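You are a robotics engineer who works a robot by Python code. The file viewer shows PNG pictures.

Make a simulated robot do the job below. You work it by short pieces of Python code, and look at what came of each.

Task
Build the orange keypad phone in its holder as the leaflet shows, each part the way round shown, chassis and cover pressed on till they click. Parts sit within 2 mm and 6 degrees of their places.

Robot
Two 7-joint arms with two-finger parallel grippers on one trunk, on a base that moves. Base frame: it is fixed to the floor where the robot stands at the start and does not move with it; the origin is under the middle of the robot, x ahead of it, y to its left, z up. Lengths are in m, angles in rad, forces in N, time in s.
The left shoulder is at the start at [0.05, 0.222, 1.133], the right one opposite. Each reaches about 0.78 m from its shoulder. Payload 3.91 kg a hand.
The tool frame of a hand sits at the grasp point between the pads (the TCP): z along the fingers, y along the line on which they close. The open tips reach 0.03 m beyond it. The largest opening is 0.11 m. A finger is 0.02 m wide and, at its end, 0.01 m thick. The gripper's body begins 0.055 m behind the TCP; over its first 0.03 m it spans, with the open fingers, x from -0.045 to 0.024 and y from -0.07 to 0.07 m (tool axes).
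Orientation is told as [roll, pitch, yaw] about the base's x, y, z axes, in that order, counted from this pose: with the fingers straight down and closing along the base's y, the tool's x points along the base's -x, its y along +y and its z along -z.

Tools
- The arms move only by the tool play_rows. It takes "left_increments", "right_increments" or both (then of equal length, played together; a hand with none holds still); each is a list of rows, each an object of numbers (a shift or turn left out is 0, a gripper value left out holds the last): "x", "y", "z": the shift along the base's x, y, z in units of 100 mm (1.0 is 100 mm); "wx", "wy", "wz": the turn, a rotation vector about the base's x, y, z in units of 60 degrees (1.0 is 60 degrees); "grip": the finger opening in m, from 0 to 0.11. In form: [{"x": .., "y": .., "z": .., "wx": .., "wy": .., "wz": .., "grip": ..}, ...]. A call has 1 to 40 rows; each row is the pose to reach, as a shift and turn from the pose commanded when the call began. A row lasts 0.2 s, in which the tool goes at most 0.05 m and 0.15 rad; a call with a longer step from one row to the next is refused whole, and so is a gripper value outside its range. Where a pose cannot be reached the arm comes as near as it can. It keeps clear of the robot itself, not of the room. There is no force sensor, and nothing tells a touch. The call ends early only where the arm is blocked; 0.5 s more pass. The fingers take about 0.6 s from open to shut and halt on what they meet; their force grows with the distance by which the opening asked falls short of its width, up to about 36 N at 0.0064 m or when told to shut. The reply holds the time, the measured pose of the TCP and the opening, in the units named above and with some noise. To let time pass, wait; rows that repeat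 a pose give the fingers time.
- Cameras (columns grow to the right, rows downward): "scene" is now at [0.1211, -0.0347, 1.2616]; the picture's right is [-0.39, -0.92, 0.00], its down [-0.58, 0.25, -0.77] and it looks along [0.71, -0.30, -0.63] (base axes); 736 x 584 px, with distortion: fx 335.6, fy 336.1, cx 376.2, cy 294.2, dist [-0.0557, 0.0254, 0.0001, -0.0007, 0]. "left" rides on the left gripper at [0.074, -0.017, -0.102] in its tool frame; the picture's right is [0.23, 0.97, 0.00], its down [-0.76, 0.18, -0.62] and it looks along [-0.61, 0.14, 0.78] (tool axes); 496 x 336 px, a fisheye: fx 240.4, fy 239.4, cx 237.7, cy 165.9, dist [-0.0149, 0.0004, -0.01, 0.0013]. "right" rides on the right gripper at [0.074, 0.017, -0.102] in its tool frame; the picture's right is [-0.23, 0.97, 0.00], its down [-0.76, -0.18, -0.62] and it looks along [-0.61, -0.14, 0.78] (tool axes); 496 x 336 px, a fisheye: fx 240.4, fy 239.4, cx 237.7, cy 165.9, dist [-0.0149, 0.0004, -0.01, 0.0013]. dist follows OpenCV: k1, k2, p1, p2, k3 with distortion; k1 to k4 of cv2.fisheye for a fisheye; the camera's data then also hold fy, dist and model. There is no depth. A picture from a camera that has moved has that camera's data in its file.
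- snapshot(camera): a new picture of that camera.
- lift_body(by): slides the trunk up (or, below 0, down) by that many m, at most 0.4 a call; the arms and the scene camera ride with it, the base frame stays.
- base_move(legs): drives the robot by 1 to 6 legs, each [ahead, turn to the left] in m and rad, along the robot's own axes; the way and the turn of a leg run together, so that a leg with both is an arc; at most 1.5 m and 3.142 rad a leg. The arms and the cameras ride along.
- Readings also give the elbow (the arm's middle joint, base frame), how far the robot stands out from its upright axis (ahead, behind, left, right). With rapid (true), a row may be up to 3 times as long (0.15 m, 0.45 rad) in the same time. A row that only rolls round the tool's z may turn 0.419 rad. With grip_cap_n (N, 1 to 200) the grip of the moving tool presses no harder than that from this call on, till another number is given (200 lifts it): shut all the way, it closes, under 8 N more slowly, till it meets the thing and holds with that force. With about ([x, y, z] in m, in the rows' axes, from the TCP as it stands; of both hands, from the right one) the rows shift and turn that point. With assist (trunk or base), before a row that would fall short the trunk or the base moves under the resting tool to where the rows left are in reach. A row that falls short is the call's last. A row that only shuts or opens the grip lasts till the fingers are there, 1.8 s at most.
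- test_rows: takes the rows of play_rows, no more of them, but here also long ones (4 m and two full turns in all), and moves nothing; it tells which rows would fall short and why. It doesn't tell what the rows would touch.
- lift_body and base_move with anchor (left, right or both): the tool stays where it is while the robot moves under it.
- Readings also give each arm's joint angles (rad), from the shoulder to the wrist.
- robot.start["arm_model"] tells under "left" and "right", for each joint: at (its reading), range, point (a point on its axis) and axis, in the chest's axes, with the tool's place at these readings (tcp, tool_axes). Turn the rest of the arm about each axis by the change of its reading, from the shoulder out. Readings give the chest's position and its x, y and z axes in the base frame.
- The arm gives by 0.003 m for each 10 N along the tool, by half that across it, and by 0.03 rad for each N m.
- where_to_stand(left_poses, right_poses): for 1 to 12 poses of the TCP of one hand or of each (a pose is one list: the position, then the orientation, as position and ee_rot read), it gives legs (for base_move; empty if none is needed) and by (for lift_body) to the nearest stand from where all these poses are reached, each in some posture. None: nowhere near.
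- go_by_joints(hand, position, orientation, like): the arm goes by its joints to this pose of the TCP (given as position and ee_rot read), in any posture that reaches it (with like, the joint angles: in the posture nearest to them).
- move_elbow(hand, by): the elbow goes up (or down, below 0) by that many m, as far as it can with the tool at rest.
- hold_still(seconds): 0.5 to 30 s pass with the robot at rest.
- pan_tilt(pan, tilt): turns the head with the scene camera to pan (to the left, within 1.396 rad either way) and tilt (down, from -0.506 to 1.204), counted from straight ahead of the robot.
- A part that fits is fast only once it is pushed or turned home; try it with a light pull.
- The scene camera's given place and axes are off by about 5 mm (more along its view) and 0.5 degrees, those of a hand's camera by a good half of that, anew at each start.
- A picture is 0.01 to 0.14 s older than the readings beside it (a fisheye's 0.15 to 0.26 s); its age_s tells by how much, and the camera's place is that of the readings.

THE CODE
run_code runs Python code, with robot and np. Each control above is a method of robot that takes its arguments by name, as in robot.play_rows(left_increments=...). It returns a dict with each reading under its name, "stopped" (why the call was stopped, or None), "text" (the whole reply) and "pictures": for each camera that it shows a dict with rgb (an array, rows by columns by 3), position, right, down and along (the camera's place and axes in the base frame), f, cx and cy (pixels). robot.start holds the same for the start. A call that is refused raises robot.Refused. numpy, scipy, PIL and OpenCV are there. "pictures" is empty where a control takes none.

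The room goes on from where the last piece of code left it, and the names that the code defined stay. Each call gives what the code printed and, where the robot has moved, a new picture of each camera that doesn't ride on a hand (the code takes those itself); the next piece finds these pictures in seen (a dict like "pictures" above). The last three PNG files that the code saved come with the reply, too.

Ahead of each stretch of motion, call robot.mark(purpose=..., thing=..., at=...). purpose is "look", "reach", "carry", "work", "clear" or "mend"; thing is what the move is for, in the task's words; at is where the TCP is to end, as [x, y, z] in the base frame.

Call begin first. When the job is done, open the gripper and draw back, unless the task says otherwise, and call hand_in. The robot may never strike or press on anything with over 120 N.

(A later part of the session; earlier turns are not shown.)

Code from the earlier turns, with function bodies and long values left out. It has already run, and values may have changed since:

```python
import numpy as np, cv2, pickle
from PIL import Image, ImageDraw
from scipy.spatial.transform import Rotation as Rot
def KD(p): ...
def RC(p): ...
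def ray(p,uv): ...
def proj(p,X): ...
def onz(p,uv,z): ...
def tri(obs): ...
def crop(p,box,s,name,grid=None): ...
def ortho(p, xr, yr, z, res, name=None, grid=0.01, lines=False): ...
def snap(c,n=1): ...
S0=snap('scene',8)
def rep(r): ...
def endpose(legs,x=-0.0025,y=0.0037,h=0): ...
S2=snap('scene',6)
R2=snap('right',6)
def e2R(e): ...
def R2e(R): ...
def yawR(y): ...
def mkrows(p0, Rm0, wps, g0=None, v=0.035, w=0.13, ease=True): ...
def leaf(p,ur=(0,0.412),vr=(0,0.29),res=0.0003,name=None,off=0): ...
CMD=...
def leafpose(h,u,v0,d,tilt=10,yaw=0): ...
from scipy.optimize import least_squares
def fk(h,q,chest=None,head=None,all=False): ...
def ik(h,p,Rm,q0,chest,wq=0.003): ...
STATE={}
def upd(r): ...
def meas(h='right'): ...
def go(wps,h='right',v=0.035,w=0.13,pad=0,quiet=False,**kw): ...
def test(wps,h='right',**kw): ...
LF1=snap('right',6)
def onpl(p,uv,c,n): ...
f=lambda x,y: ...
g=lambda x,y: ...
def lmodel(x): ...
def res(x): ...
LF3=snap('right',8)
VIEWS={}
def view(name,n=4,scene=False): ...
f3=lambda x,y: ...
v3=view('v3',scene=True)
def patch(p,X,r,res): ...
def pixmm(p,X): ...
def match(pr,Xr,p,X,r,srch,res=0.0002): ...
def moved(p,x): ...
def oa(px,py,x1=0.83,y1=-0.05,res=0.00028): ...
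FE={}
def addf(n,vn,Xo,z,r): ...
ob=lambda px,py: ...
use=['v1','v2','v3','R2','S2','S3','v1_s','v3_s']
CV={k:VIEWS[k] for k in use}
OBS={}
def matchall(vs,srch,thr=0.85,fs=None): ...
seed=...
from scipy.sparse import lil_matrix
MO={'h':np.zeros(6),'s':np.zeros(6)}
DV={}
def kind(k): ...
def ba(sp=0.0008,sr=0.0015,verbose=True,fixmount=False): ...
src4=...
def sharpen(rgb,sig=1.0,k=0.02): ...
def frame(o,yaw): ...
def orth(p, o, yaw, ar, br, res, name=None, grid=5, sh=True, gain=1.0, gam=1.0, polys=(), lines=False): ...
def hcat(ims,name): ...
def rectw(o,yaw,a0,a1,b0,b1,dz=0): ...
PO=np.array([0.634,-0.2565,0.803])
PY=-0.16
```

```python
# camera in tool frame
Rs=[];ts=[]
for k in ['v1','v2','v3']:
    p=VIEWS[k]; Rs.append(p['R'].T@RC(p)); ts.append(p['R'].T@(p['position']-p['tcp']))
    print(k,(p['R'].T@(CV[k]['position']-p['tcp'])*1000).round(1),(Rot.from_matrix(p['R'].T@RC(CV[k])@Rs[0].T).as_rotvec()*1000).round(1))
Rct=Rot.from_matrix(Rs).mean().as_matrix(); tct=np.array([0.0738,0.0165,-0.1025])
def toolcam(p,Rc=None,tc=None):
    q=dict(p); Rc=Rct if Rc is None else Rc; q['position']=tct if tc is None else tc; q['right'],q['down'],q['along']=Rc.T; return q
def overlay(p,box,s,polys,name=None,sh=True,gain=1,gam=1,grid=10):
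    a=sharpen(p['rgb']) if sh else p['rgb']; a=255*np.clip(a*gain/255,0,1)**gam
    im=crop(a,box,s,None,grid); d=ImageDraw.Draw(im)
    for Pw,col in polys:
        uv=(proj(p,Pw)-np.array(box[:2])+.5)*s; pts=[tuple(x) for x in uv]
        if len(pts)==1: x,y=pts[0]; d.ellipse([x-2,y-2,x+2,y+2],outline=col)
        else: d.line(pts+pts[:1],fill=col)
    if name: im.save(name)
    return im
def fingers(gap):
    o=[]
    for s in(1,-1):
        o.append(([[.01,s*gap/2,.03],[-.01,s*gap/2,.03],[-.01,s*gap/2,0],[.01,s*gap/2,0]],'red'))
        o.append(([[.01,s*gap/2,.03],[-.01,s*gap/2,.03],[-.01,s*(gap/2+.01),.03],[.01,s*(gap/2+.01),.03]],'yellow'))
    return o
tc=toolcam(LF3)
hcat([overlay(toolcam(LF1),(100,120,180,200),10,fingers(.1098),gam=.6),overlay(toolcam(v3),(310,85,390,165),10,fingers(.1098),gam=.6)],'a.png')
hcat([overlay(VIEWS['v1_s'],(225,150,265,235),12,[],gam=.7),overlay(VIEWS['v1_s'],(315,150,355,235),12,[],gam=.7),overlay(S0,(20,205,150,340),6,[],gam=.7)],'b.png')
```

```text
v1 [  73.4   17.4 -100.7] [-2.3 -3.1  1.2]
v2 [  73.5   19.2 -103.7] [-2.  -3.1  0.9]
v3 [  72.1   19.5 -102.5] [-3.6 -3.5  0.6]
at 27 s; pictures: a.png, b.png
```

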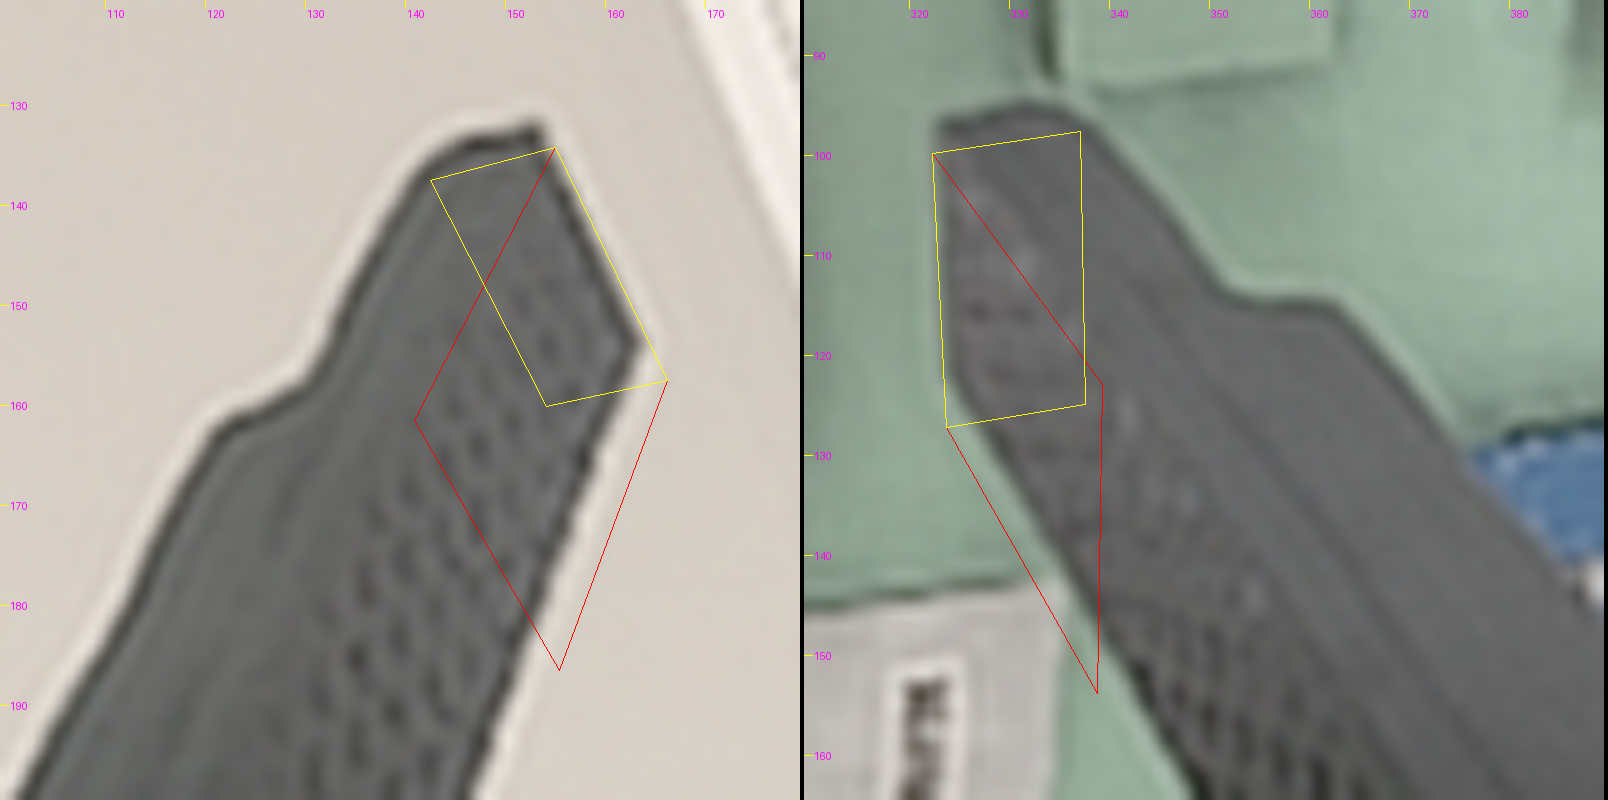

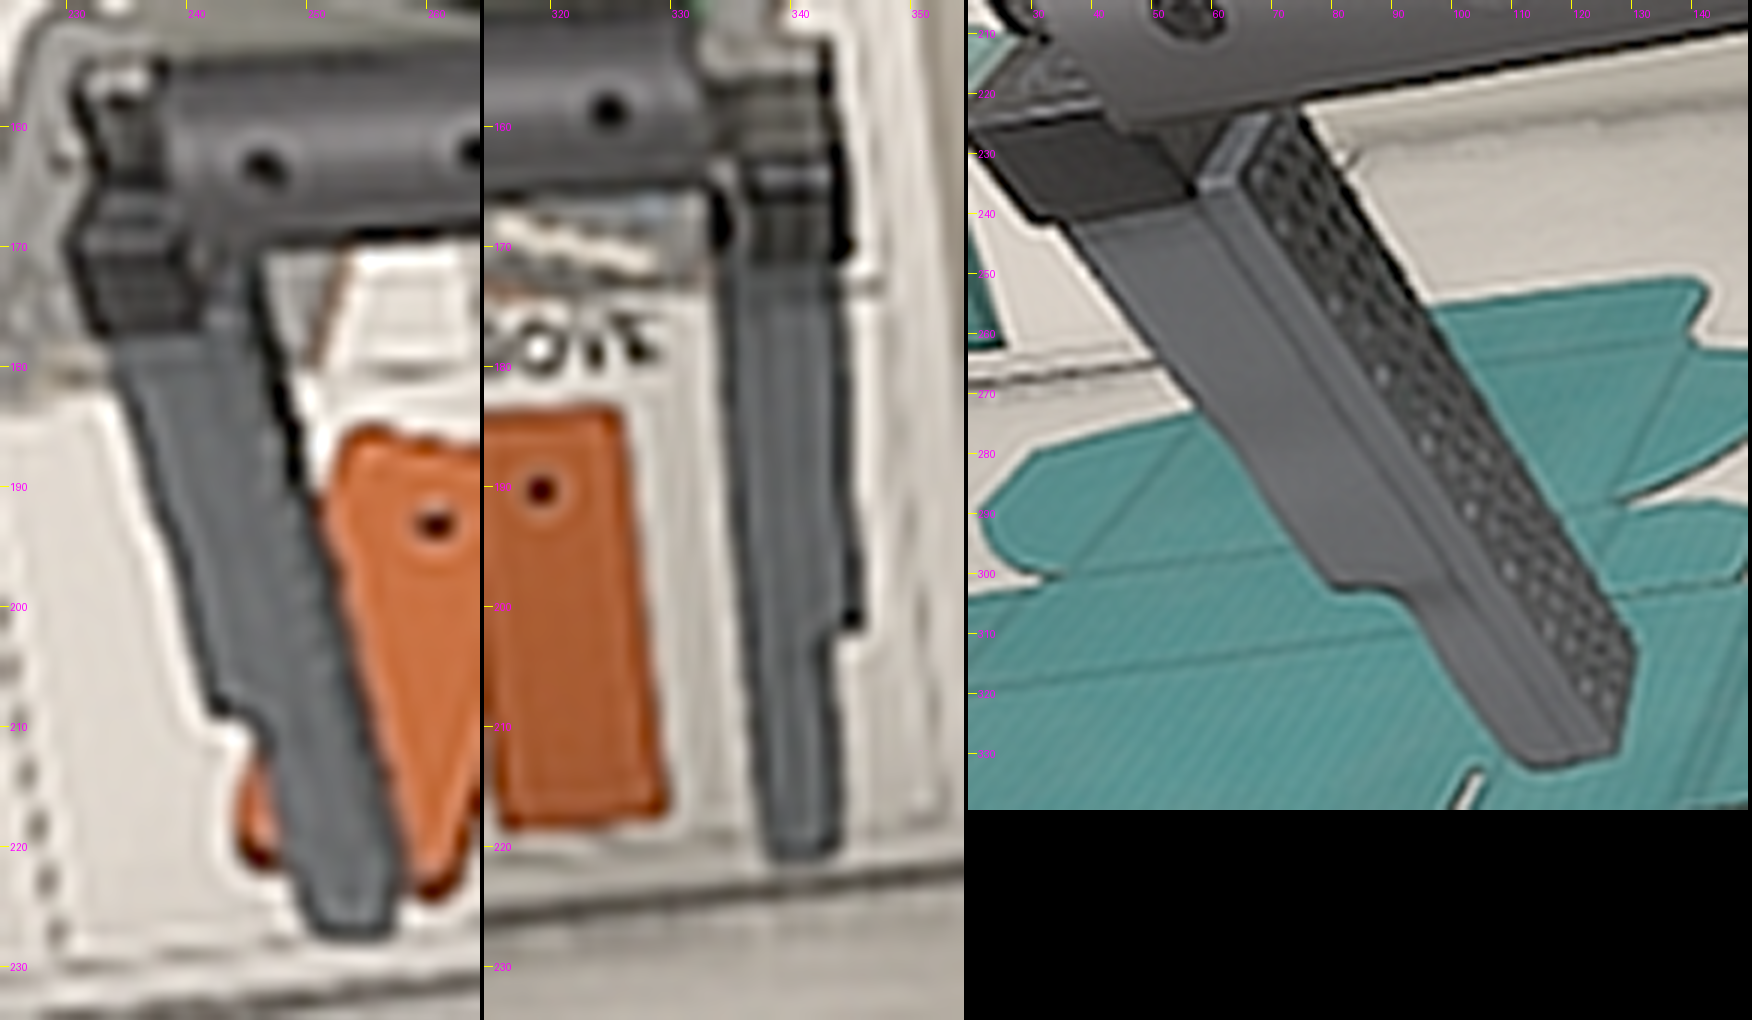

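```python
R_ba=Rot.from_matrix([VIEWS[k]['R'].T@RC(CV[k]) for k in('v1','v2','v3')]).mean().as_matrix(); t_ba=np.array([0.0730,0.0180,-0.1023])
FOBS=[([.01,-.0549,.03],(153.3,131.5)),([-.01,-.0549,.03],(163.5,154)),([.01,.0549,.03],(322.6,96.5)),([-.01,.0549,.03],(323.7,122.5))]
def fitf():
    global Rct,tct
    def fr(x):
        c=toolcam(v3,Rot.from_rotvec(x[3:6]).as_matrix()@R_ba,t_ba+x[:3])
        return np.r_[np.concatenate([proj(c,np.array(X)*[x[6],1,1])[0]-uv for X,uv in FOBS])/0.3,x[:3]/0.003,x[3:6]/0.003,(x[6]-1)/0.05]
    s=least_squares(fr,np.r_[np.zeros(6),1]); print(s.x.round(4),s.fun.round(1))
    Rct=Rot.from_rotvec(s.x[3:6]).as_matrix()@R_ba; tct=t_ba+s.x[:3]; print(tct)
fitf()
def tool(k):
    c=CV[k]; Rm=RC(c)@Rct.T; return c['position']-Rm@tct,Rm
def tip(k):
    p,Rm=tool(k); return p+Rm[:,2]*0.03
for k in('R2','v1','v2','v3'):
    if 'tcp' in VIEWS[k]: print(k,((tool(k)[0]-VIEWS[k]['tcp'])*1000).round(1),((tool(k)[0]-VIEWS[k]['cmd'][0])*1000).round(1))
w=[(np.array([0.6686,-0.3087,0.850]),yawR(1.40),0.028)]
print(test(w))
```

```text
[-1.900e-03 -2.000e-03  9.000e-04  1.000e-04 -1.000e-04 -1.000e-03
  9.357e-01] [-0.7  0.4  0.9 -0.5 -0.5 -0.3  0.4  0.4 -0.6 -0.7  0.3  0.  -0.  -0.3
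 -1.3]
[ 0.07106349  0.01604249 -0.10143459]
v1 [-2.2  1.6 -0.7] [-1.8  1.9 -1.5]
v2 [-2.   3.3  2.3] [-1.   3.5 -1.3]
v3 [-0.5  3.6  1. ] [-0.4  3.  -0.7]
every row is in reach
at 27 s; pictures: scene
```

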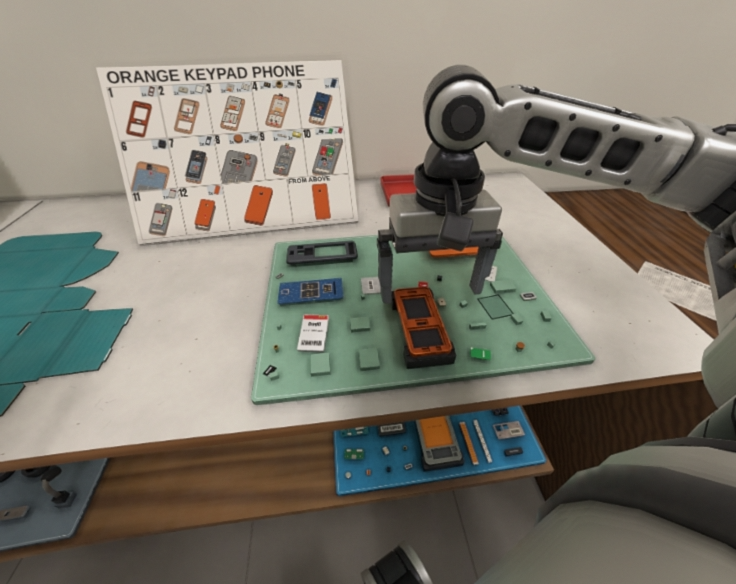

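```python
def renom(p):
    if 'rep' not in p: p['rep']={k:np.array(p[k]) for k in('position','right','down','along')}
    c,Rm=p['cmd']; Rc=Rm@Rct; p['position']=c+Rm@tct; p['right'],p['down'],p['along']=Rc.T
R2['cmd']=(np.array([0.6734,-0.3062,1.0626]),e2R([0,0,0.243])); R2['tcp']=R2['cmd'][0]
for k in('R2','v1','v2','v3'): renom(VIEWS[k])
import inspect
MO['h']=np.zeros(6)
PRI=np.array([.0004]*3+[.002]*3+[.006,.006,.012]+[.009]*3)
def ba(sp=0.0008,sr=0.002,verbose=True,only=None):
    vs=sorted({k for k,n in OBS if only is None or k in only}); cnt={}
    for k,n in OBS:
        if k in vs: cnt[n]=cnt.get(n,0)+1
    fs=[n for n in FE if cnt.get(n,0)>=1]
    x0=np.r_[MO['h'],MO['s'],np.concatenate([DV.get(k,np.zeros(6)) for k in vs]),np.concatenate([FE[n]['X'] for n in fs])]
    oi={k:[n for n in fs if (k,n) in OBS] for k in vs}; UV={k:np.array([OBS[(k,n)] for n in oi[k]]) for k in vs}; ID={k:[fs.index(n) for n in oi[k]] for k in vs}
    nv_=len(vs); o=12+6*nv_; z0=np.array([FE[n].get('z0',FE[n]['X'][2]) for n in fs]); sz=np.array([FE[n].get('sz',0.02) for n in fs])
    pv=np.concatenate([np.array([sp]*3+[sr]*3)*VIEWS[k].get('loose',1) for k in vs])
    def cams(x): return {k:moved(moved(VIEWS[k],x[0:6] if kind(k)=='h' else x[6:12]),x[12+6*i:18+6*i]) for i,k in enumerate(vs)}
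    def fun(x):
        C=cams(x); X=x[o:].reshape(-1,3); r=[]
        for k in vs: r.append(((proj(C[k],X[ID[k]])-UV[k])/0.15).ravel())
        r.append(x[:12]/PRI); r.append(x[12:o]/pv); r.append((X[:,2]-z0)/sz)
        return np.concatenate(r)
    m=len(fun(x0)); Sp=lil_matrix((m,len(x0)),dtype=int); row=0
    for i,k in enumerate(vs):
        for j in ID[k]:
            c0=0 if kind(k)=='h' else 6
            Sp[row:row+2,c0:c0+6]=1; Sp[row:row+2,12+6*i:18+6*i]=1; Sp[row:row+2,o+3*j:o+3*j+3]=1; row+=2
    no=row
    for c in range(o): Sp[row,c]=1; row+=1
    for j in range(len(fs)): Sp[row,o+3*j+2]=1; row+=1
    from scipy.optimize._numdiff import approx_derivative, group_columns
    import scipy.sparse as sps
    Sp=Sp.tocsr(); grp=group_columns(Sp); x=x0.copy()
    for it in range(7):
        r=fun(x); J=approx_derivative(fun,x,method='2-point',abs_step=1e-7,sparsity=(Sp,grp))
        w=np.ones(m); e=np.hypot(r[0:no:2],r[1:no:2]); w[:no]=np.repeat(1/(1+(e/2.5)**2) if it>1 else 1/np.sqrt(1+(e/8)**2),2)
        H=(J.T@sps.diags(w)@J).toarray(); x=x-np.linalg.solve(H,J.T@(w*r))
    cov=np.sqrt(np.diag(np.linalg.inv(H)))
    MO['h'],MO['s']=x[:6].copy(),x[6:12].copy(); C=cams(x)
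    for i,k in enumerate(vs): DV[k]=x[12+6*i:18+6*i].copy(); CV[k]=C[k]
    for j,n in enumerate(fs): FE[n]['X']=x[o+3*j:o+3*j+3].copy(); FE[n]['sd']=cov[o+3*j:o+3*j+3]; FE[n]['n']=cnt[n]
    for k in VIEWS:
        if k not in vs and k not in CV: CV[k]=moved(VIEWS[k],MO[kind(k)])
    if verbose:
        print('hand',(MO['h']*1000).round(1),'scene',(MO['s']*1000).round(1))
        for k in vs:
            e=np.linalg.norm(proj(CV[k],np.array([FE[n]['X'] for n in oi[k]]))-UV[k],axis=1)
            print(k,len(e),'med',np.median(e).round(2),'d',((tool(k)[0]-VIEWS[k]['cmd'][0])*1000).round(1) if kind(k)=='h' else '',(DV[k][3:]*1000).round(1),[n for n,a in zip(oi[k],e) if a>0.8])
ba(); print(FE['navi']['X'],FE['l4']['X'],FE['p_navi']['X'])
_view=view
def view(name,n=3,scene=False):
    p=snap('right',n); p.pop('all'); p['tcp'],p['R']=meas(); p['gap']=STATE['right_finger_gap']; p['q']=np.array(STATE['right_joint angles']); p['cmd']=(CMD['right'][0].copy(),CMD['right'][1].copy()); p['chest']=np.array(STATE['chest position']); p['t']=STATE['t']
    renom(p); VIEWS[name]=p; CV[name]=moved(p,MO['h'])
    if scene:
        s=snap('scene',n); s.pop('all'); VIEWS[name+'_s']=s; CV[name+'_s']=moved(s,MO['s'])
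    return p
X=FE['navi']['X']; tgt=np.array([X[0],X[1]-0.0005,0.848])
robot.mark(purpose='reach',thing='navigation key',at=tgt.tolist())
go([(tgt,yawR(1.40),0.028)],w=0.14)
view('n1',scene=True); crop(VIEWS['n1'],(0,0,496,230),3,'a.png',50)
```

```text
hand [ 0.1 -0.1 -0.1 -0.1  0.5 -0.4] scene [  0.   -0.9   2.  -12.3   6.1   0.3]
R2 16 med 0.1 d [-1.3 -1.1  1.3] [ 0.6 -1.5  0.4] []
S2 17 med 0.1 d  [-0.5  0.6 -0.4] []
S3 17 med 0.11 d  [-0.3 -0.1 -0.2] []
v1 20 med 0.06 d [-1.1 -1.  -1.2] [ 1.4 -0.9 -0.8] []
v1_s 15 med 0.08 d  [-0.1 -0.2 -0. ] []
v2 28 med 0.08 d [ 0.5  1.5 -0.5] [-0.6  1.6  0.3] []
v3 32 med 0.05 d [1.7 1.2 0.2] [-1.4  1.4 -0.2] []
v3_s 9 med 0.1 d  [0.3 0.1 0.6] []
[ 0.66994573 -0.30940359  0.78992416] [ 0.6180319  -0.36420431  0.786832  ] [ 0.62639783 -0.25715195  0.80411711]
t 29.9 stop None pos [ 0.6706 -0.31    0.8465] err mm [ 0.7 -0.1 -1.5] rot [0.001, -0.002, 1.4] rerr [0.002 0.001 0.   ] gap 0.0279 q [ 1.44  1.29 -1.31  2.06  1.6  -1.7  -0.39] chest [0.2344, -0.0911, 1.0059]
at 30 s; pictures: scene, a.png
```

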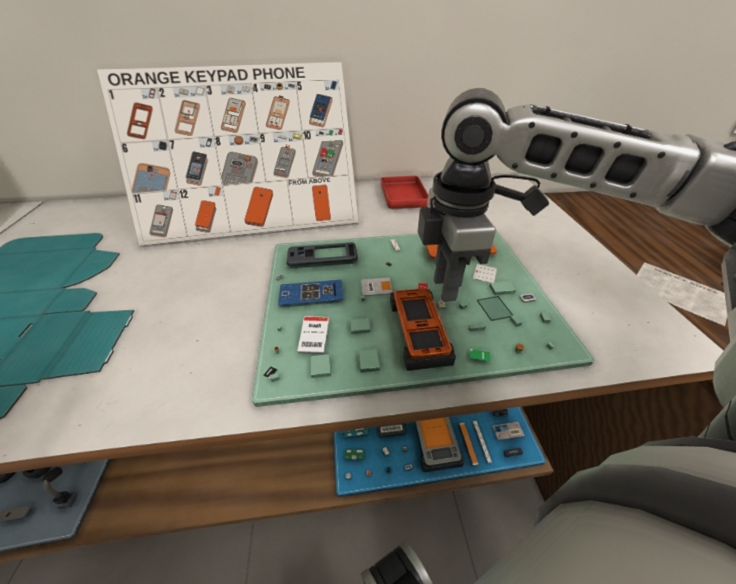

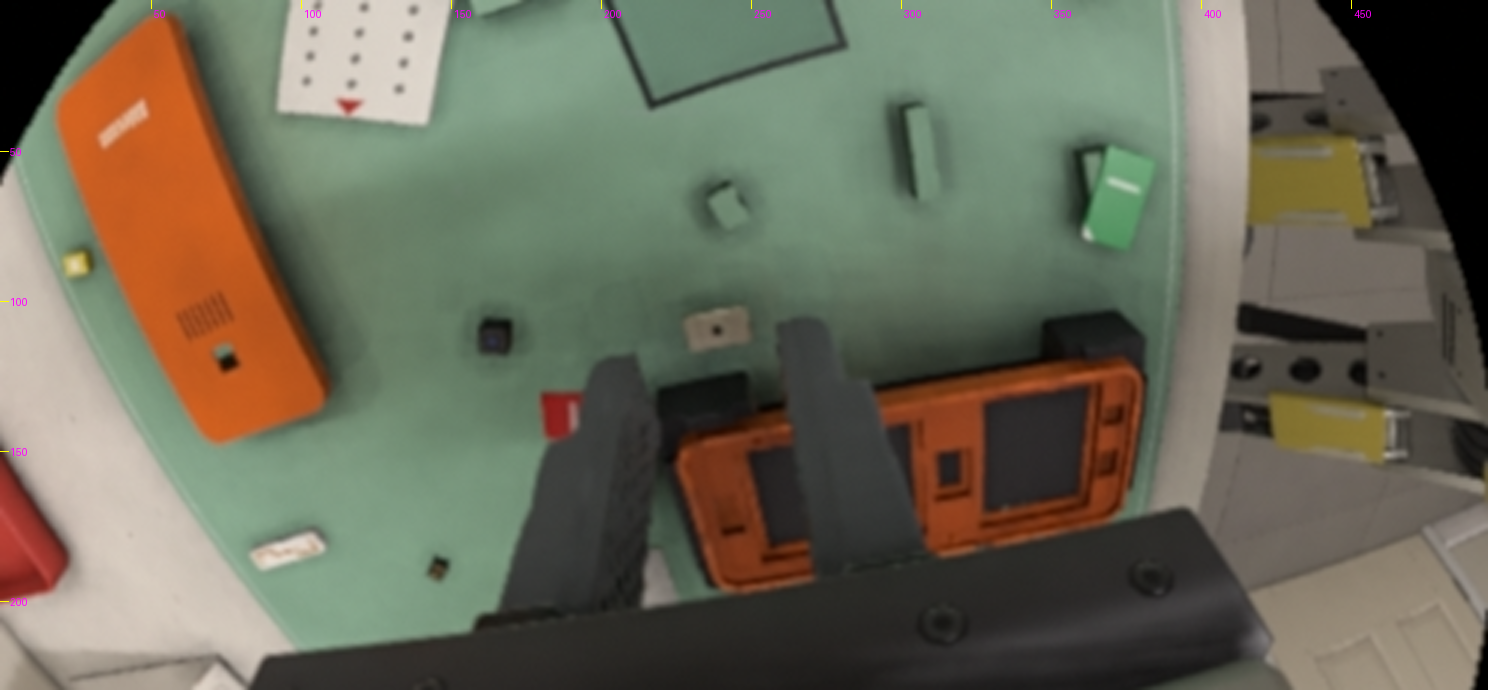

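```python
def addp(n,vn,uv,z,r,**kw):
    uv=np.array(uv,float); FE[n]=dict(ref=vn,uv=uv,X=onz(CV[vn],uv,z)[0],r=r,**kw)
for n in ['l3','ped1','bat_t','bat_r']: 
    FE.pop(n); [OBS.pop(k) for k in list(OBS) if k[1]==n]
addp('cov_t','n1',f3(123,124),0.80,.009); addp('cov_g','n1',f3(205,317),0.80,.008); addp('led','n1',f3(76,263),0.79,.006); addp('cam','n1',f3(495,336),0.791,.007); addp('ant','n1',f3(288,550),0.788,.012)
addp('l3','v2',f3(160,235),0.787,.005); addp('ped3','n1',f3(921,150),0.791,.013)
use=['v1','v2','v3','R2','S2','S3','v1_s','n1','n1_s']
for key in [kk for kk in OBS if kk[0]=='v3_s']: OBS.pop(key)
matchall(use,0.005,0.85); ba(verbose=False); matchall(use,0.002,0.85); ba()
for n,F in FE.items():
    if F['n']>1: print(n,(F['X']*1000).round(1),F['n'],end='; ')
hcat([overlay(toolcam(VIEWS['n1']),(185,95,290,165),10,fingers(.0279),gam=.6)],'a.png')
X=FE['navi']['X']
hcat([orth(CV['n1'],X,-0.17,(-25,25),(-16,26),0.07,grid=2,gam=.7),orth(CV['v3'],X,-0.17,(-25,25),(-16,26),0.07,grid=2,gam=.7)],'b.png')
```

```text
hand [ 0.1 -0.4 -0.3 -1.   1.2  0.7] scene [-0.6  0.7  2.8 -8.8  6.7  1.4]
R2 20 med 0.1 d [-1.5 -0.7  0.8] [ 0.6 -1.   0.7] []
S2 21 med 0.11 d  [-0.9  0.4 -0.1] []
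S3 21 med 0.12 d  [-0.4 -0.3  0. ] []
n1 12 med 0.15 d [-0.2 -1.1 -0.2] [0.3 2.  0.2] ['p_w3']
n1_s 14 med 0.12 d  [0.5 0.5 0.1] []
v1 23 med 0.07 d [-1.6 -0.9 -0.7] [ 0.9 -1.9 -0.5] []
v1_s 16 med 0.1 d  [ 0.3 -0.3  0.1] []
v2 25 med 0.1 d [ 0.1  2.  -0. ] [-1.1  1.   0.7] []
v3 30 med 0.04 d [1.6 1.8 0.5] [-1.6  1.1 -0.4] []
b_cam [753.8 -92.3 796.9] 3; b_sim1 [ 755.6 -130.2  796. ] 3; b_sim2 [ 739.1 -127.3  795.8] 3; b_sd [ 743.1 -153.2  796. ] 2; d_lab [ 738.5 -221.   789.6] 8; d_tab [ 733.4 -244.3  789.5] 8; ear [ 786.6 -267.8  788.4] 8; usb [805.6 -86.8 788.6] 6; rsim [ 714.  -299.3  788. ] 6; navi [ 669.7 -308.6  790.9] 5; k_tri [ 722.4 -399.9  789.9] 9; k_c [ 713.5 -411.4  789.9] 7; k_l [ 708.5 -390.2  790.1] 8; spk [ 641.5 -440.6  791.5] 8; l2 [ 659.3 -400.7  787.9] 2; l4 [ 617.8 -362.8  788.2] 3; ped2 [ 655.8 -336.8  792.2] 2; cov_h [ 788.8 -365.5  801.2] 7; b_c1 [734.3 -80.4 795.1] 2; b_c2 [ 718.3 -172.6  794.6] 2; bat_bar [ 646.1 -113.3  795.2] 6; bat_v [ 662.2 -119.7  800.2] 6; sd [625.4 -58.5 788.7] 5; p_navi [ 626.3 -256.5  805. ] 2; p_w1 [ 677.6 -248.6  803.5] 3; p_w2 [ 672.8 -280.4  804.5] 2; p_w3 [ 634.1 -274.1  805.3] 3; c_led [ 845.5 -114.9  801.7] 5; c_vib [ 857.5 -130.7  802. ] 6; c_ant [ 841.  -214.7  801.6] 6; cov_t [ 775.4 -436.9  802.1] 6; led [ 831.3 -421.9  792.2] 6; cam [ 721.3 -330.1  789.7] 5; ant [ 831.9 -298.2  791.9] 4;
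at 30 s; pictures: a.png, b.png
```

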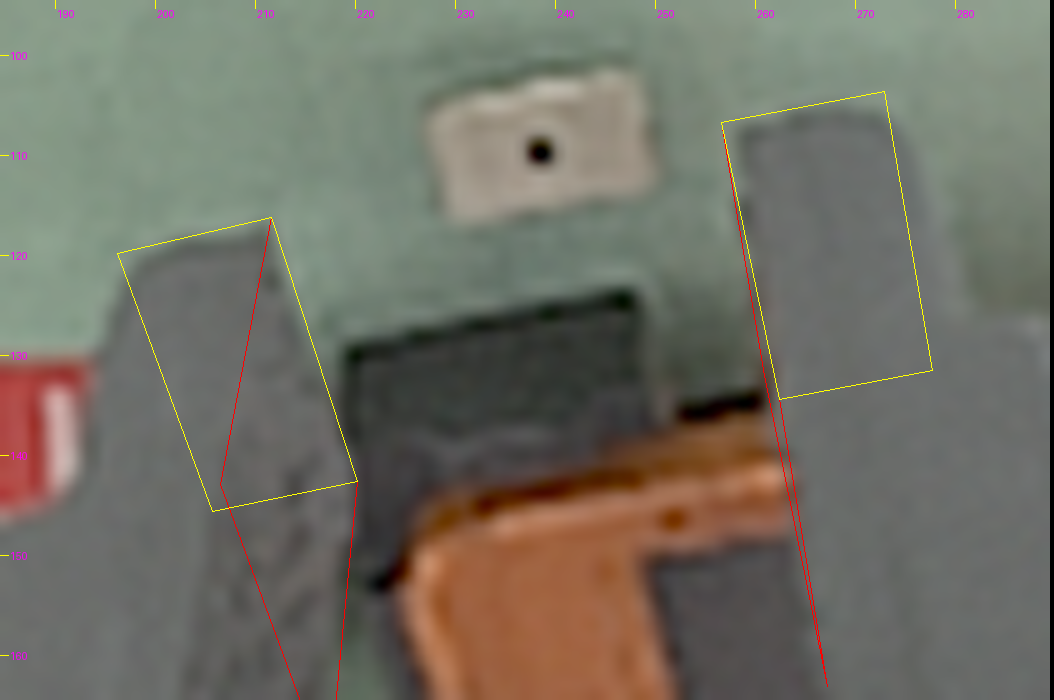

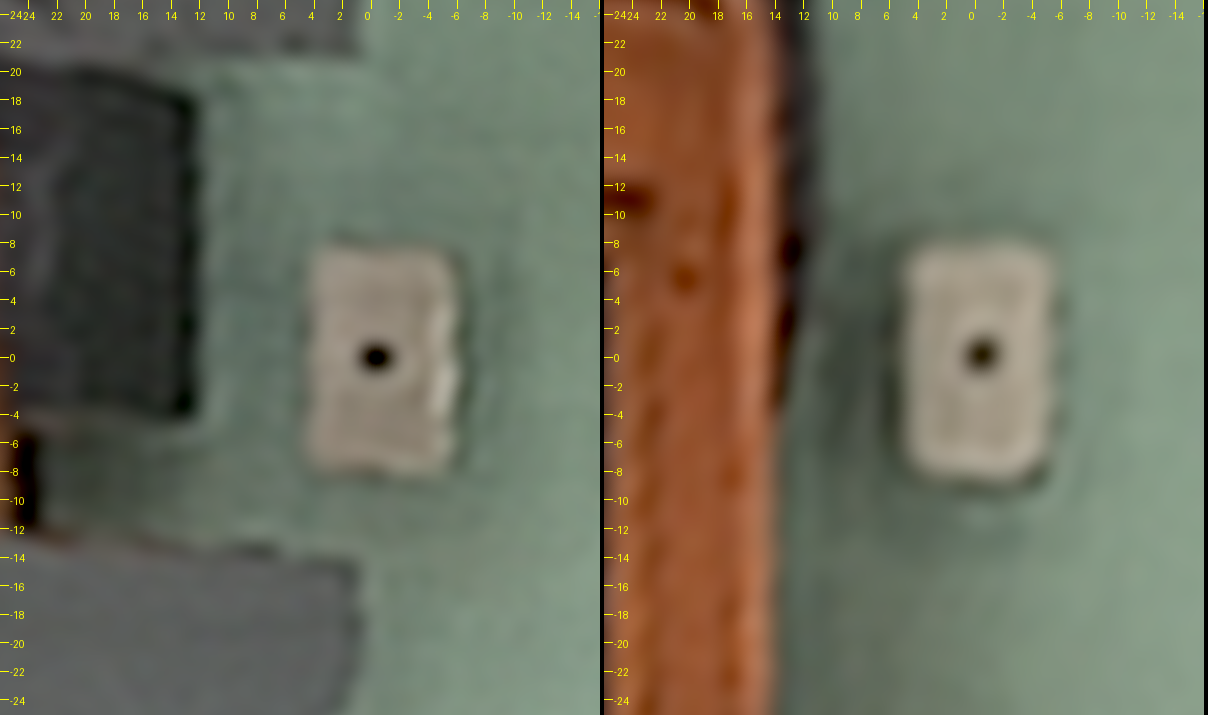

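```python
ps=[robot.snapshot(camera='right')['pictures']['right'] for i in range(8)]
for p in ps:
    q=dict(CV['n1']); q['rgb']=p['rgb']
    m=match(CV['n1'],FE['k_tri']['X'],q,FE['k_tri']['X'],.006,.002); m2=match(CV['n1'],FE['navi']['X'],q,FE['navi']['X'],.006,.002)
    print(p['age_s'],p['position'],((m[2]-FE['k_tri']['X'])*1000).round(2),((m2[2]-FE['navi']['X'])*1000).round(2))
for k in('v1','v2','v3','n1'):
    p=VIEWS[k]; Rm=p['cmd'][1]
    print(k,'reading',((p['tcp']-p['cmd'][0])*1000).round(1),'repcam',((p['rep']['position']-Rm@np.array([.0738,.0165,-.1025])-p['cmd'][0])*1000).round(1),'vis',((tool(k)[0]-p['cmd'][0])*1000).round(1),p['chest'])
```

```text
0.247 [ 0.6413 -0.3809  0.9491] [-0. -0.  0.] [-0.  0.  0.]
0.247 [ 0.6413 -0.3809  0.9491] [ 0.01 -0.    0.  ] [0. 0. 0.]
0.247 [ 0.6413 -0.3809  0.9491] [ 0. -0.  0.] [0.01 0.   0.  ]
0.247 [ 0.6413 -0.3809  0.9491] [-0. -0.  0.] [-0.01  0.    0.  ]
0.247 [ 0.6413 -0.3809  0.9491] [ 0. -0.  0.] [-0. -0.  0.]
0.247 [ 0.6413 -0.3809  0.9491] [-0.  0.  0.] [-0. -0.  0.]
0.247 [ 0.6413 -0.3809  0.9491] [ 0.   -0.01  0.  ] [-0.01 -0.    0.  ]
0.247 [ 0.6413 -0.3809  0.9491] [ 0. -0.  0.] [-0. -0.  0.]
v1 reading [ 0.4  0.3 -0.8] repcam [ 1.6 -0.  -1.7] vis [-1.6 -0.9 -0.7] [ 0.2339 -0.0906  1.0029]
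v2 reading [ 1.   0.2 -3.6] repcam [ 1.2 -0.1 -2.3] vis [ 0.1  2.  -0. ] [ 0.234  -0.0906  1.0029]
v3 reading [ 0.1 -0.6 -1.7] repcam [ 0.6  0.5 -0.9] vis [1.6 1.8 0.5] [ 0.234  -0.0906  1.0029]
n1 reading [ 0.7 -0.1 -1.5] repcam [ 0.2 -1.1 -1.4] vis [-0.2 -1.1 -0.2] [ 0.2344 -0.0911  1.0059]
at 30 s; pictures: none, as the robot has not moved
```

```python
def loc(k,srch=0.003,thr=0.88,verbose=True,fs=None,sp=0.002,sr=0.004,minn=2):
    good=[n for n,F in FE.items() if F.get('n',0)>=minn and not F.get('gone') and (fs is None or n in fs)]
    base=moved(VIEWS[k],MO[kind(k)]); x=DV.get(k,np.zeros(6)).copy()
    for s_ in (srch,0.001):
        matchall([k],s_,thr,fs=good)
        ns=[n for n in good if (k,n) in OBS]; Xw=np.array([FE[n]['X'] for n in ns]); uv=np.array([OBS[(k,n)] for n in ns])
        if len(ns)==0: print('no landmarks'); return
        w=np.ones(len(ns))
        for it in range(6):
            f_=lambda x:np.r_[((proj(moved(base,x),Xw)-uv)*w[:,None]/0.15).ravel(),x[:3]/sp,x[3:]/sr]
            s=least_squares(f_,x,x_scale=1e-3); x=s.x
            e=np.linalg.norm(proj(moved(base,x),Xw)-uv,axis=1); w=1/np.sqrt(1+(e/(0.35 if it>1 else 1.5))**2)
        DV[k]=x; CV[k]=moved(base,x)
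    if verbose and kind(k)=='h':
        p,Rm=tool(k); c,Rc=VIEWS[k]['cmd']
        print(k,len(ns),'med',np.median(e).round(2),'tip',(tip(k)*1000).round(2),'tip-cmd',((tip(k)-c-Rc[:,2]*.03)*1000).round(2),'rot',(Rot.from_matrix(Rm@Rc.T).as_rotvec()*1000).round(1),'read-cmd',((VIEWS[k]['tcp']-c)*1000).round(1),'bad',[n for n,a in zip(ns,e) if a>0.6])
loc('n1')
r=robot.hold_still(seconds=0.6); upd(r); view('n1b'); loc('n1b'); print(VIEWS['n1b']['rep']['position'],VIEWS['n1']['rep']['position'])
```

```text
n1 8 med 0.09 tip [ 669.74 -310.95  817.86] tip-cmd [-0.2  -1.04 -0.14] rot [1.2 4.2 1.2] read-cmd [ 0.7 -0.1 -1.5] bad []
n1b 8 med 0.1 tip [ 669.67 -310.8   818.04] tip-cmd [-0.27 -0.89  0.04] rot [ 1.   4.2 -0.3] read-cmd [ 0.7  0.  -1.4] bad []
[ 0.6413 -0.3807  0.9492] [ 0.6413 -0.3809  0.9491]
at 31 s; pictures: scene
```

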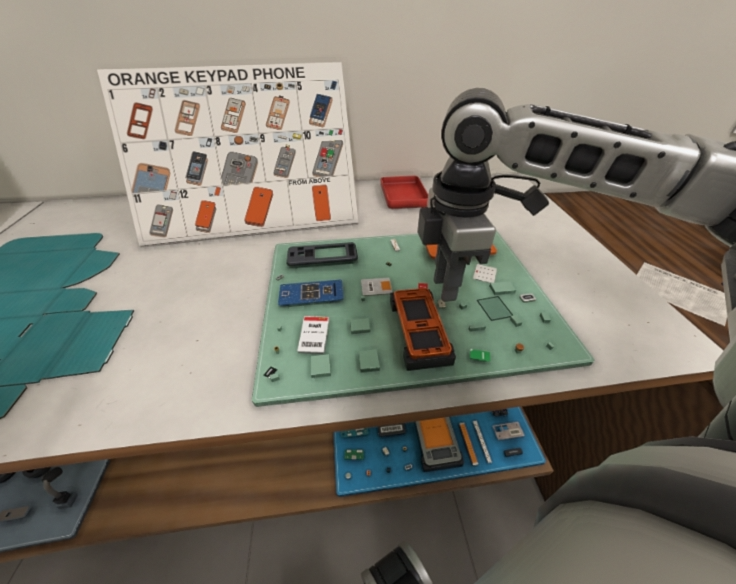

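```python
def gotip(tp,yaw,g=None,v=0.02,Rm=None,**kw):
    Rm=yawR(yaw) if Rm is None else Rm
    return go([(np.array(tp)/1000-Rm[:,2]*0.03,Rm,g)],v=v,**kw)
def ctip(): return (CMD['right'][0]+CMD['right'][1][:,2]*0.03)*1000
robot.mark(purpose='reach',thing='navigation key',at=[0.670,-0.3082,0.8175])
gotip([670.0,-308.2,790.0],1.40,0.022,v=0.012); view('n2'); loc('n2')
crop(VIEWS['n2'],(0,0,496,230),3,'a.png',50)
```

```text
t 31.8 stop None pos [ 0.6701 -0.3072  0.8188] err mm [ 0.1  1.  -1.2] rot [-0.001, -0.002, 1.4] rerr [ 0.002 -0.001 -0.   ] gap 0.0215 q [ 1.38  1.28 -1.34  2.07  1.54 -1.63 -0.38] chest [0.2344, -0.0911, 1.0059]
n2 6 med 0.14 tip [ 669.12 -307.39  791.26] tip-cmd [-0.88  0.81  1.26] rot [-0.1  2.4 -0.7] read-cmd [ 0.1  1.  -1.2] bad []
at 32 s; pictures: scene, a.png
```

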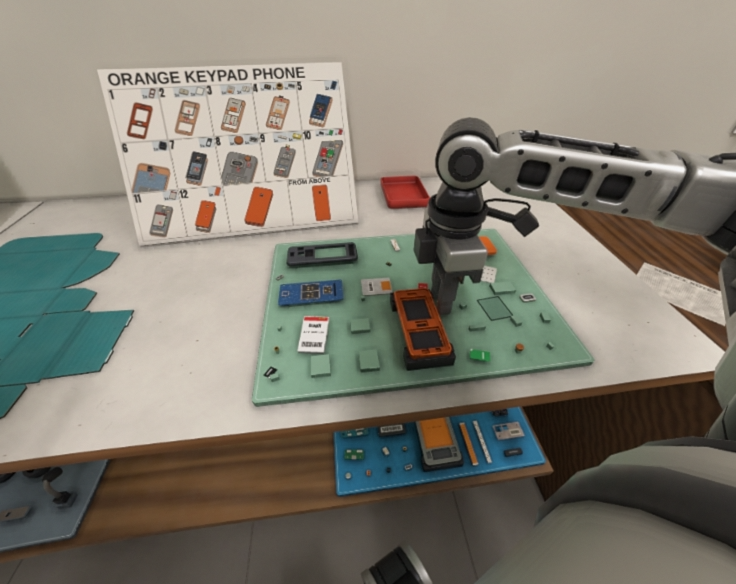

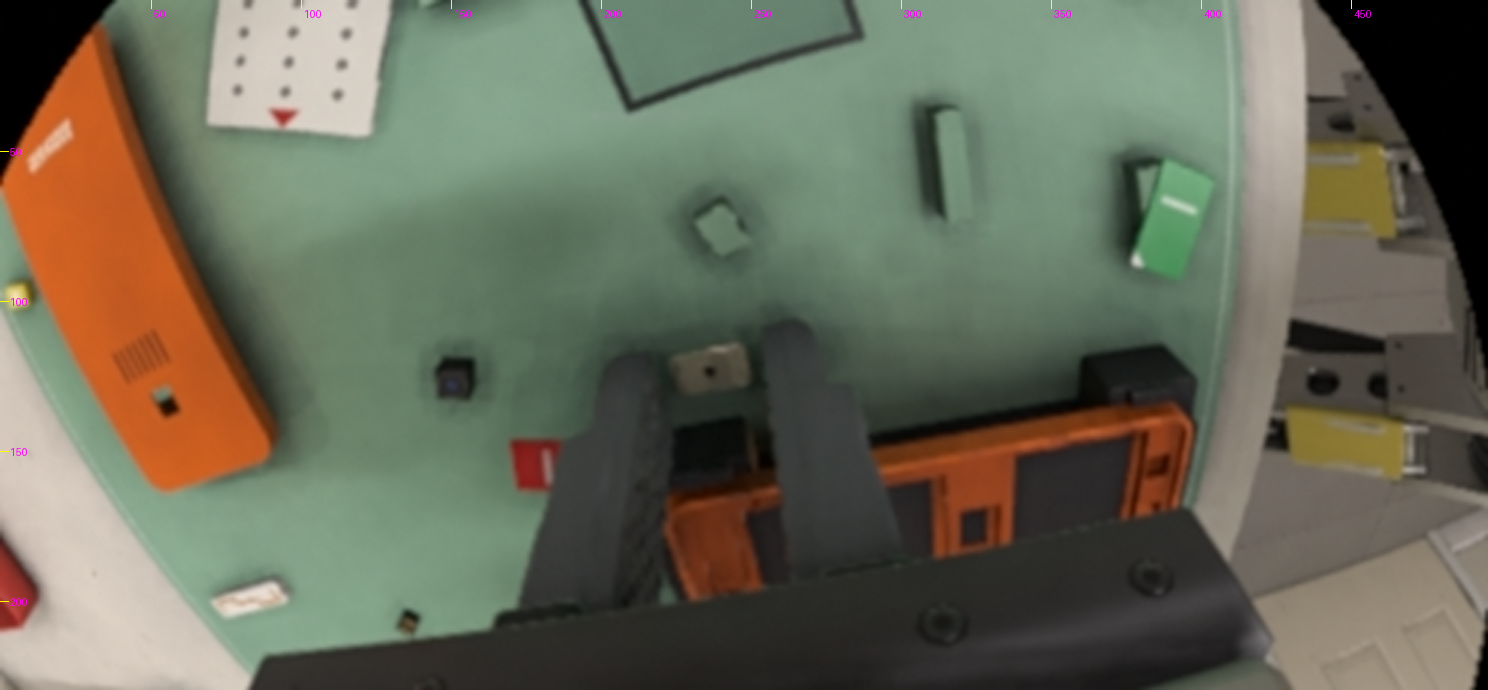

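```python
gotip([670.3,-309.2,787.0],1.40,v=0.002,pad=2); view('n3'); loc('n3')
print(STATE['text'])
```

```text
t 32.9 stop None pos [ 0.6704 -0.3078  0.818 ] err mm [0.1 1.4 1. ] rot [-0.001, -0.004, 1.4] rerr [ 0.004 -0.002 -0.   ] gap 0.0215 q [ 1.37  1.29 -1.34  2.07  1.54 -1.63 -0.38] chest [0.2342, -0.0909, 1.0059]
n3 7 med 0.16 tip [ 668.85 -307.73  790.01] tip-cmd [-1.45  1.47  3.01] rot [-0.6  0.4  0.8] read-cmd [0.1 1.4 1. ] bad ['cam']
t: 32.9
left_position: [0.4705, 0.2413, 0.9995]
left_ee_rot: [0.0, -0.006, 0.604]
left_finger_gap: 0.1099
left_joint angles: [2.066, 1.169, -1.431, 2.128, -1.068, 1.953, -1.712]
left_elbow: [0.2771, 0.4249, 1.0731]
right_position: [0.6704, -0.3078, 0.818]
right_ee_rot: [-0.001, -0.004, 1.4]
right_finger_gap: 0.0215
right_joint angles: [1.374, 1.286, -1.342, 2.066, 1.543, -1.628, -0.384]
right_elbow: [0.5023, -0.5407, 0.9916]
right joints allow a turn about the tool's z of: [3.316, -2.618]
trunk travel left (down, up): [-0.246, 0.236]
robot x, y, heading: [0.236, -0.0885, 0.246]
stands out: [0.432, 0.293, 0.552, 0.567]
chest position: [0.2342, -0.0909, 1.0059]
chest axes: [[0.9704, 0.2416, 0.0002], [-0.2416, 0.9704, -0.0004], [-0.0003, 0.0003, 1.0]]
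head pan, tilt: [-0.548, 0.723]
at 33 s; pictures: scene
```

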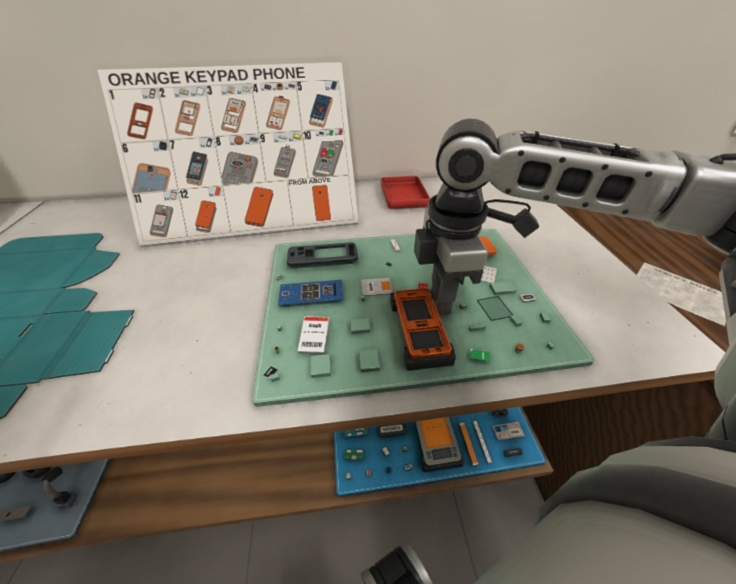

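```python
hcat([overlay(toolcam(VIEWS['n3']),(190,95,285,165),12,fingers(.0215)[1::2],gam=.55)],'a.png')
s=snap('scene',3); hcat([overlay(s,(415,265,475,325),12,[],gam=.6)],'b.png')
print(np.round(VIEWS['n2']['rep']['position']*1000,1),np.round(VIEWS['n3']['rep']['position']*1000,1),(CV['n2']['position']*1000).round(1),(CV['n3']['position']*1000).round(1))
```

```text
[ 641.4 -376.9  921.4] [ 640.3 -377.8  921.4] [ 641.5 -374.7  922.8] [ 641.1 -375.   921.5]
at 33 s; pictures: a.png, b.png
```

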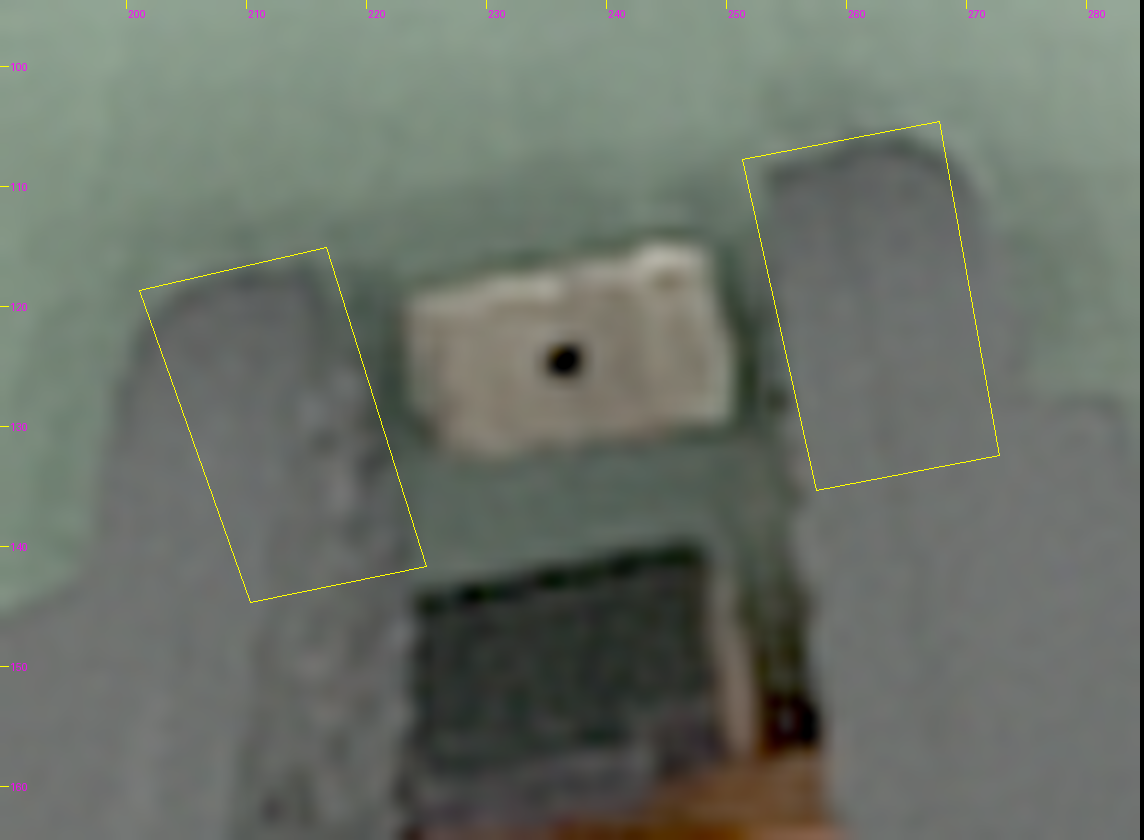

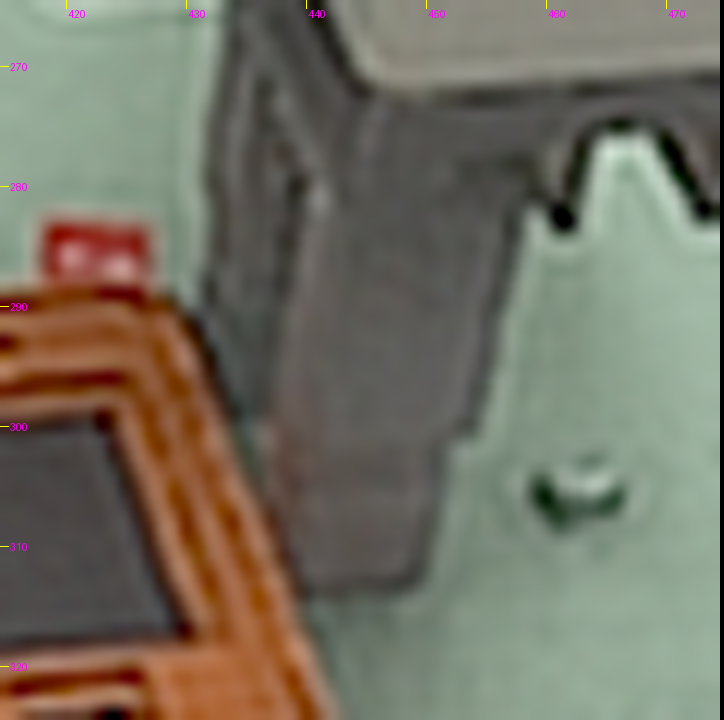

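```python
FOBS=[(1,-1,.1098,(153.3,131.5)),(-1,-1,.1098,(163.5,154)),(1,1,.1098,(322.6,96.5)),(-1,1,.1098,(323.7,122.5)),(1,-1,.0279,(211.5,117.3)),(1,1,.0279,(258.4,107.5)),(1,-1,.0215,(215.5,116.4)),(1,1,.0215,(253.2,108.6)),(-1,-1,.0215,(223.3,140.3))]
R_ba=Rct@Rot.from_rotvec(MO['h'][3:]).as_matrix(); t_ba=np.array([0.074,0.017,-0.102])
def fitf(zc):
    global Rct,tct,HW,GO
    def fr(x):
        c=toolcam(v3,Rot.from_rotvec(x[3:6]).as_matrix()@R_ba,t_ba+x[:3])
        return np.r_[np.concatenate([proj(c,[a*x[6],b*(g_+x[7])/2,.03])[0]-uv for a,b,g_,uv in FOBS])/0.3,x[:3]/0.003,x[3:6]/0.002,(x[6]-.01)/0.001,x[7]/.003,(t_ba[2]+x[2]-zc)/0.0004]
    s=least_squares(fr,np.r_[np.zeros(6),.01,0],x_scale=1e-3); print(s.x.round(4),s.fun.round(1))
    Rct=Rot.from_rotvec(s.x[3:6]).as_matrix()@R_ba; tct=t_ba+s.x[:3]; HW,GO=s.x[6:8]; print(tct)
fitf(-0.1042)
VIEWS['n3']['loose']=3
MO['h']=np.zeros(6); PRI[:6]=[.0003]*3+[.001]*3
for k,p in VIEWS.items():
    if 'cmd' in p: renom(p)
for key in [kk for kk in OBS if kk[0]=='n1b']: OBS.pop(key)
for F in FE.values(): F['sz']=0.1
use=['v1','v2','v3','R2','S2','S3','v1_s','n1','n1_s','n2','n3']
addp('gsim2','n2',f3(1179,205),0.793,.007); addp('gsimc2','n2',f3(1138,261),0.793,.004); addp('k_d1','n2',f3(238,90),0.79,.004); addp('k_d2','n2',f3(338,95),0.79,.004); addp('k_d3','n2',f3(289,62),0.79,.004)
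ba(verbose=False); matchall(use,0.003,0.87); ba(verbose=False); matchall(use,0.0015,0.87); ba()
for n,F in FE.items():
    if F['n']>1: print(n,(F['X']*1000).round(1),F['n'],end='; ')
print(); print(tip('n3'),tip('n2'))
```

```text
[-0.0014 -0.001  -0.0021 -0.0003  0.0001 -0.001   0.0094  0.0022] [-0.2  0.4  0.8 -1.6 -0.3  0.   0.5 -0.7 -2.   0.5 -0.3  0.1  1.  -0.2
 -0.1 -0.3  0.7  1.7 -0.5 -0.3 -0.7 -0.1  0.1 -0.5 -0.6  0.7  0.2]
[ 0.07261838  0.01599599 -0.10411605]
hand [ 0.2  0.   0.  -0.1  0.5 -0. ] scene [ 0.4 -0.8 -0.9 -9.2  5.1  1.5]
R2 20 med 0.11 d [-0.9 -1.1  1.3] [ 0.3 -1.5  0.7] []
S2 18 med 0.07 d  [-0.7  0.5 -0.1] []
S3 18 med 0.12 d  [-0.1 -0.1  0.1] []
n1 15 med 0.07 d [-0.4 -0.7 -0.9] [ 0.7  2.1 -1. ] []
n1_s 13 med 0.1 d  [0.3 0.3 0.1] []
n2 13 med 0.04 d [-1.1  1.1  0.6] [ 0.4  0.7 -0.1] []
n3 14 med 0.06 d [-1.3  1.9  1.9] [-0.4 -1.6 -2.1] []
v1 23 med 0.07 d [-0.7 -1.  -0.8] [ 0.7 -1.3 -0.3] []
v1_s 16 med 0.11 d  [ 0.1 -0.5  0.1] []
v2 24 med 0.08 d [ 0.9  1.5 -0.4] [-1.3  1.1  0.9] []
v3 29 med 0.05 d [2.2 1.1 0.2] [-1.3  1.  -0.1] []
b_cam [753.5 -91.9 798.8] 3; b_sim1 [ 755.3 -129.9  797.8] 3; b_sim2 [ 738.8 -127.   797.7] 3; b_sd [ 742.8 -153.   797.8] 2; d_lab [ 738.2 -221.1  791.3] 8; d_tab [ 733.2 -244.5  791.2] 8; ear [ 786.5 -268.   790.2] 7; usb [805.5 -86.2 790.4] 4; rsim [ 713.8 -299.7  789.5] 5; navi [ 669.2 -309.   792.6] 4; k_tri [ 722.4 -400.8  791.3] 11; k_c [ 713.4 -412.3  791.2] 7; k_l [ 708.5 -391.2  791.3] 10; spk [ 641.2 -441.7  792.8] 8; l4 [ 617.3 -363.9  789.4] 3; ped2 [ 655.4 -337.5  793.7] 2; cov_h [ 789.  -366.2  802.6] 9; b_c1 [733.9 -79.9 796.9] 2; b_c2 [ 717.9 -172.5  796.4] 2; bat_bar [ 645.3 -113.   797. ] 6; bat_v [ 661.5 -119.5  802.1] 6; sd [624.6 -57.8 790.3] 4; p_navi [ 625.6 -256.8  806.8] 2; p_w1 [ 677.1 -248.9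  805.2] 3; p_w3 [ 633.7 -274.6  806.4] 3; c_led [ 845.5 -114.4  803.7] 5; c_vib [ 857.6 -130.2  803.9] 6; c_ant [ 841.2 -214.6  803.4] 6; cov_t [ 775.6 -437.9  803.4] 8; cov_g [ 785.9 -378.6  803.3] 3; led [ 831.7 -422.7  793.6] 6; cam [ 720.8 -330.6  790.8] 5; ant [ 832.2 -298.5  793.4] 6; ped3 [ 610.9 -338.   800.4] 3; gsim2 [ 563.8 -316.7  799.4] 3; gsimc2 [ 574.9 -305.9  797.7] 3; k_d1 [ 729.4 -412.9  790.8] 3; k_d2 [ 709.7 -397.2  790.8] 3; k_d3 [ 715.5 -410.   791.1] 3; 
[ 0.66909111 -0.30731125  0.78891425] [ 0.66890387 -0.30710836  0.79056096]
at 33 s; pictures: none, as the robot has not moved
```

```python
ZM=788.8
gotip([670.3,-310.2,790.8],1.40,v=0.004)
gotip(ctip(),1.40,0.0,grip_cap_n=10)
view('n4'); loc('n4')
hcat([overlay(toolcam(VIEWS['n4']),(190,95,285,165),12,fingers(STATE['right_finger_gap'])[1::2],gam=.55)],'a.png')
```

```text
t 33.5 stop None pos [ 0.67   -0.3088  0.8188] err mm [-0.3  1.4 -2. ] rot [0.001, -0.002, 1.4] rerr [0.002 0.001 0.   ] gap 0.0215 q [ 1.38  1.29 -1.34  2.07  1.55 -1.63 -0.39] chest [0.2344, -0.0911, 1.0058]
t 34.4 stop None pos [ 0.6699 -0.3089  0.8194] err mm [-0.4  1.3 -1.4] rot [-0.001, -0.002, 1.4] rerr [ 0.002 -0.001 -0.   ] gap 0.0155 q [ 1.38  1.29 -1.34  2.07  1.55 -1.64 -0.39] chest [0.2344, -0.0911, 1.0059]
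n4 15 med 0.07 tip [ 668.62 -309.2   790.74] tip-cmd [-1.68  1.   -0.06] rot [1.3 0.5 0.6] read-cmd [-0.4  1.3 -1.4] bad []
at 34 s; pictures: scene, a.png
```

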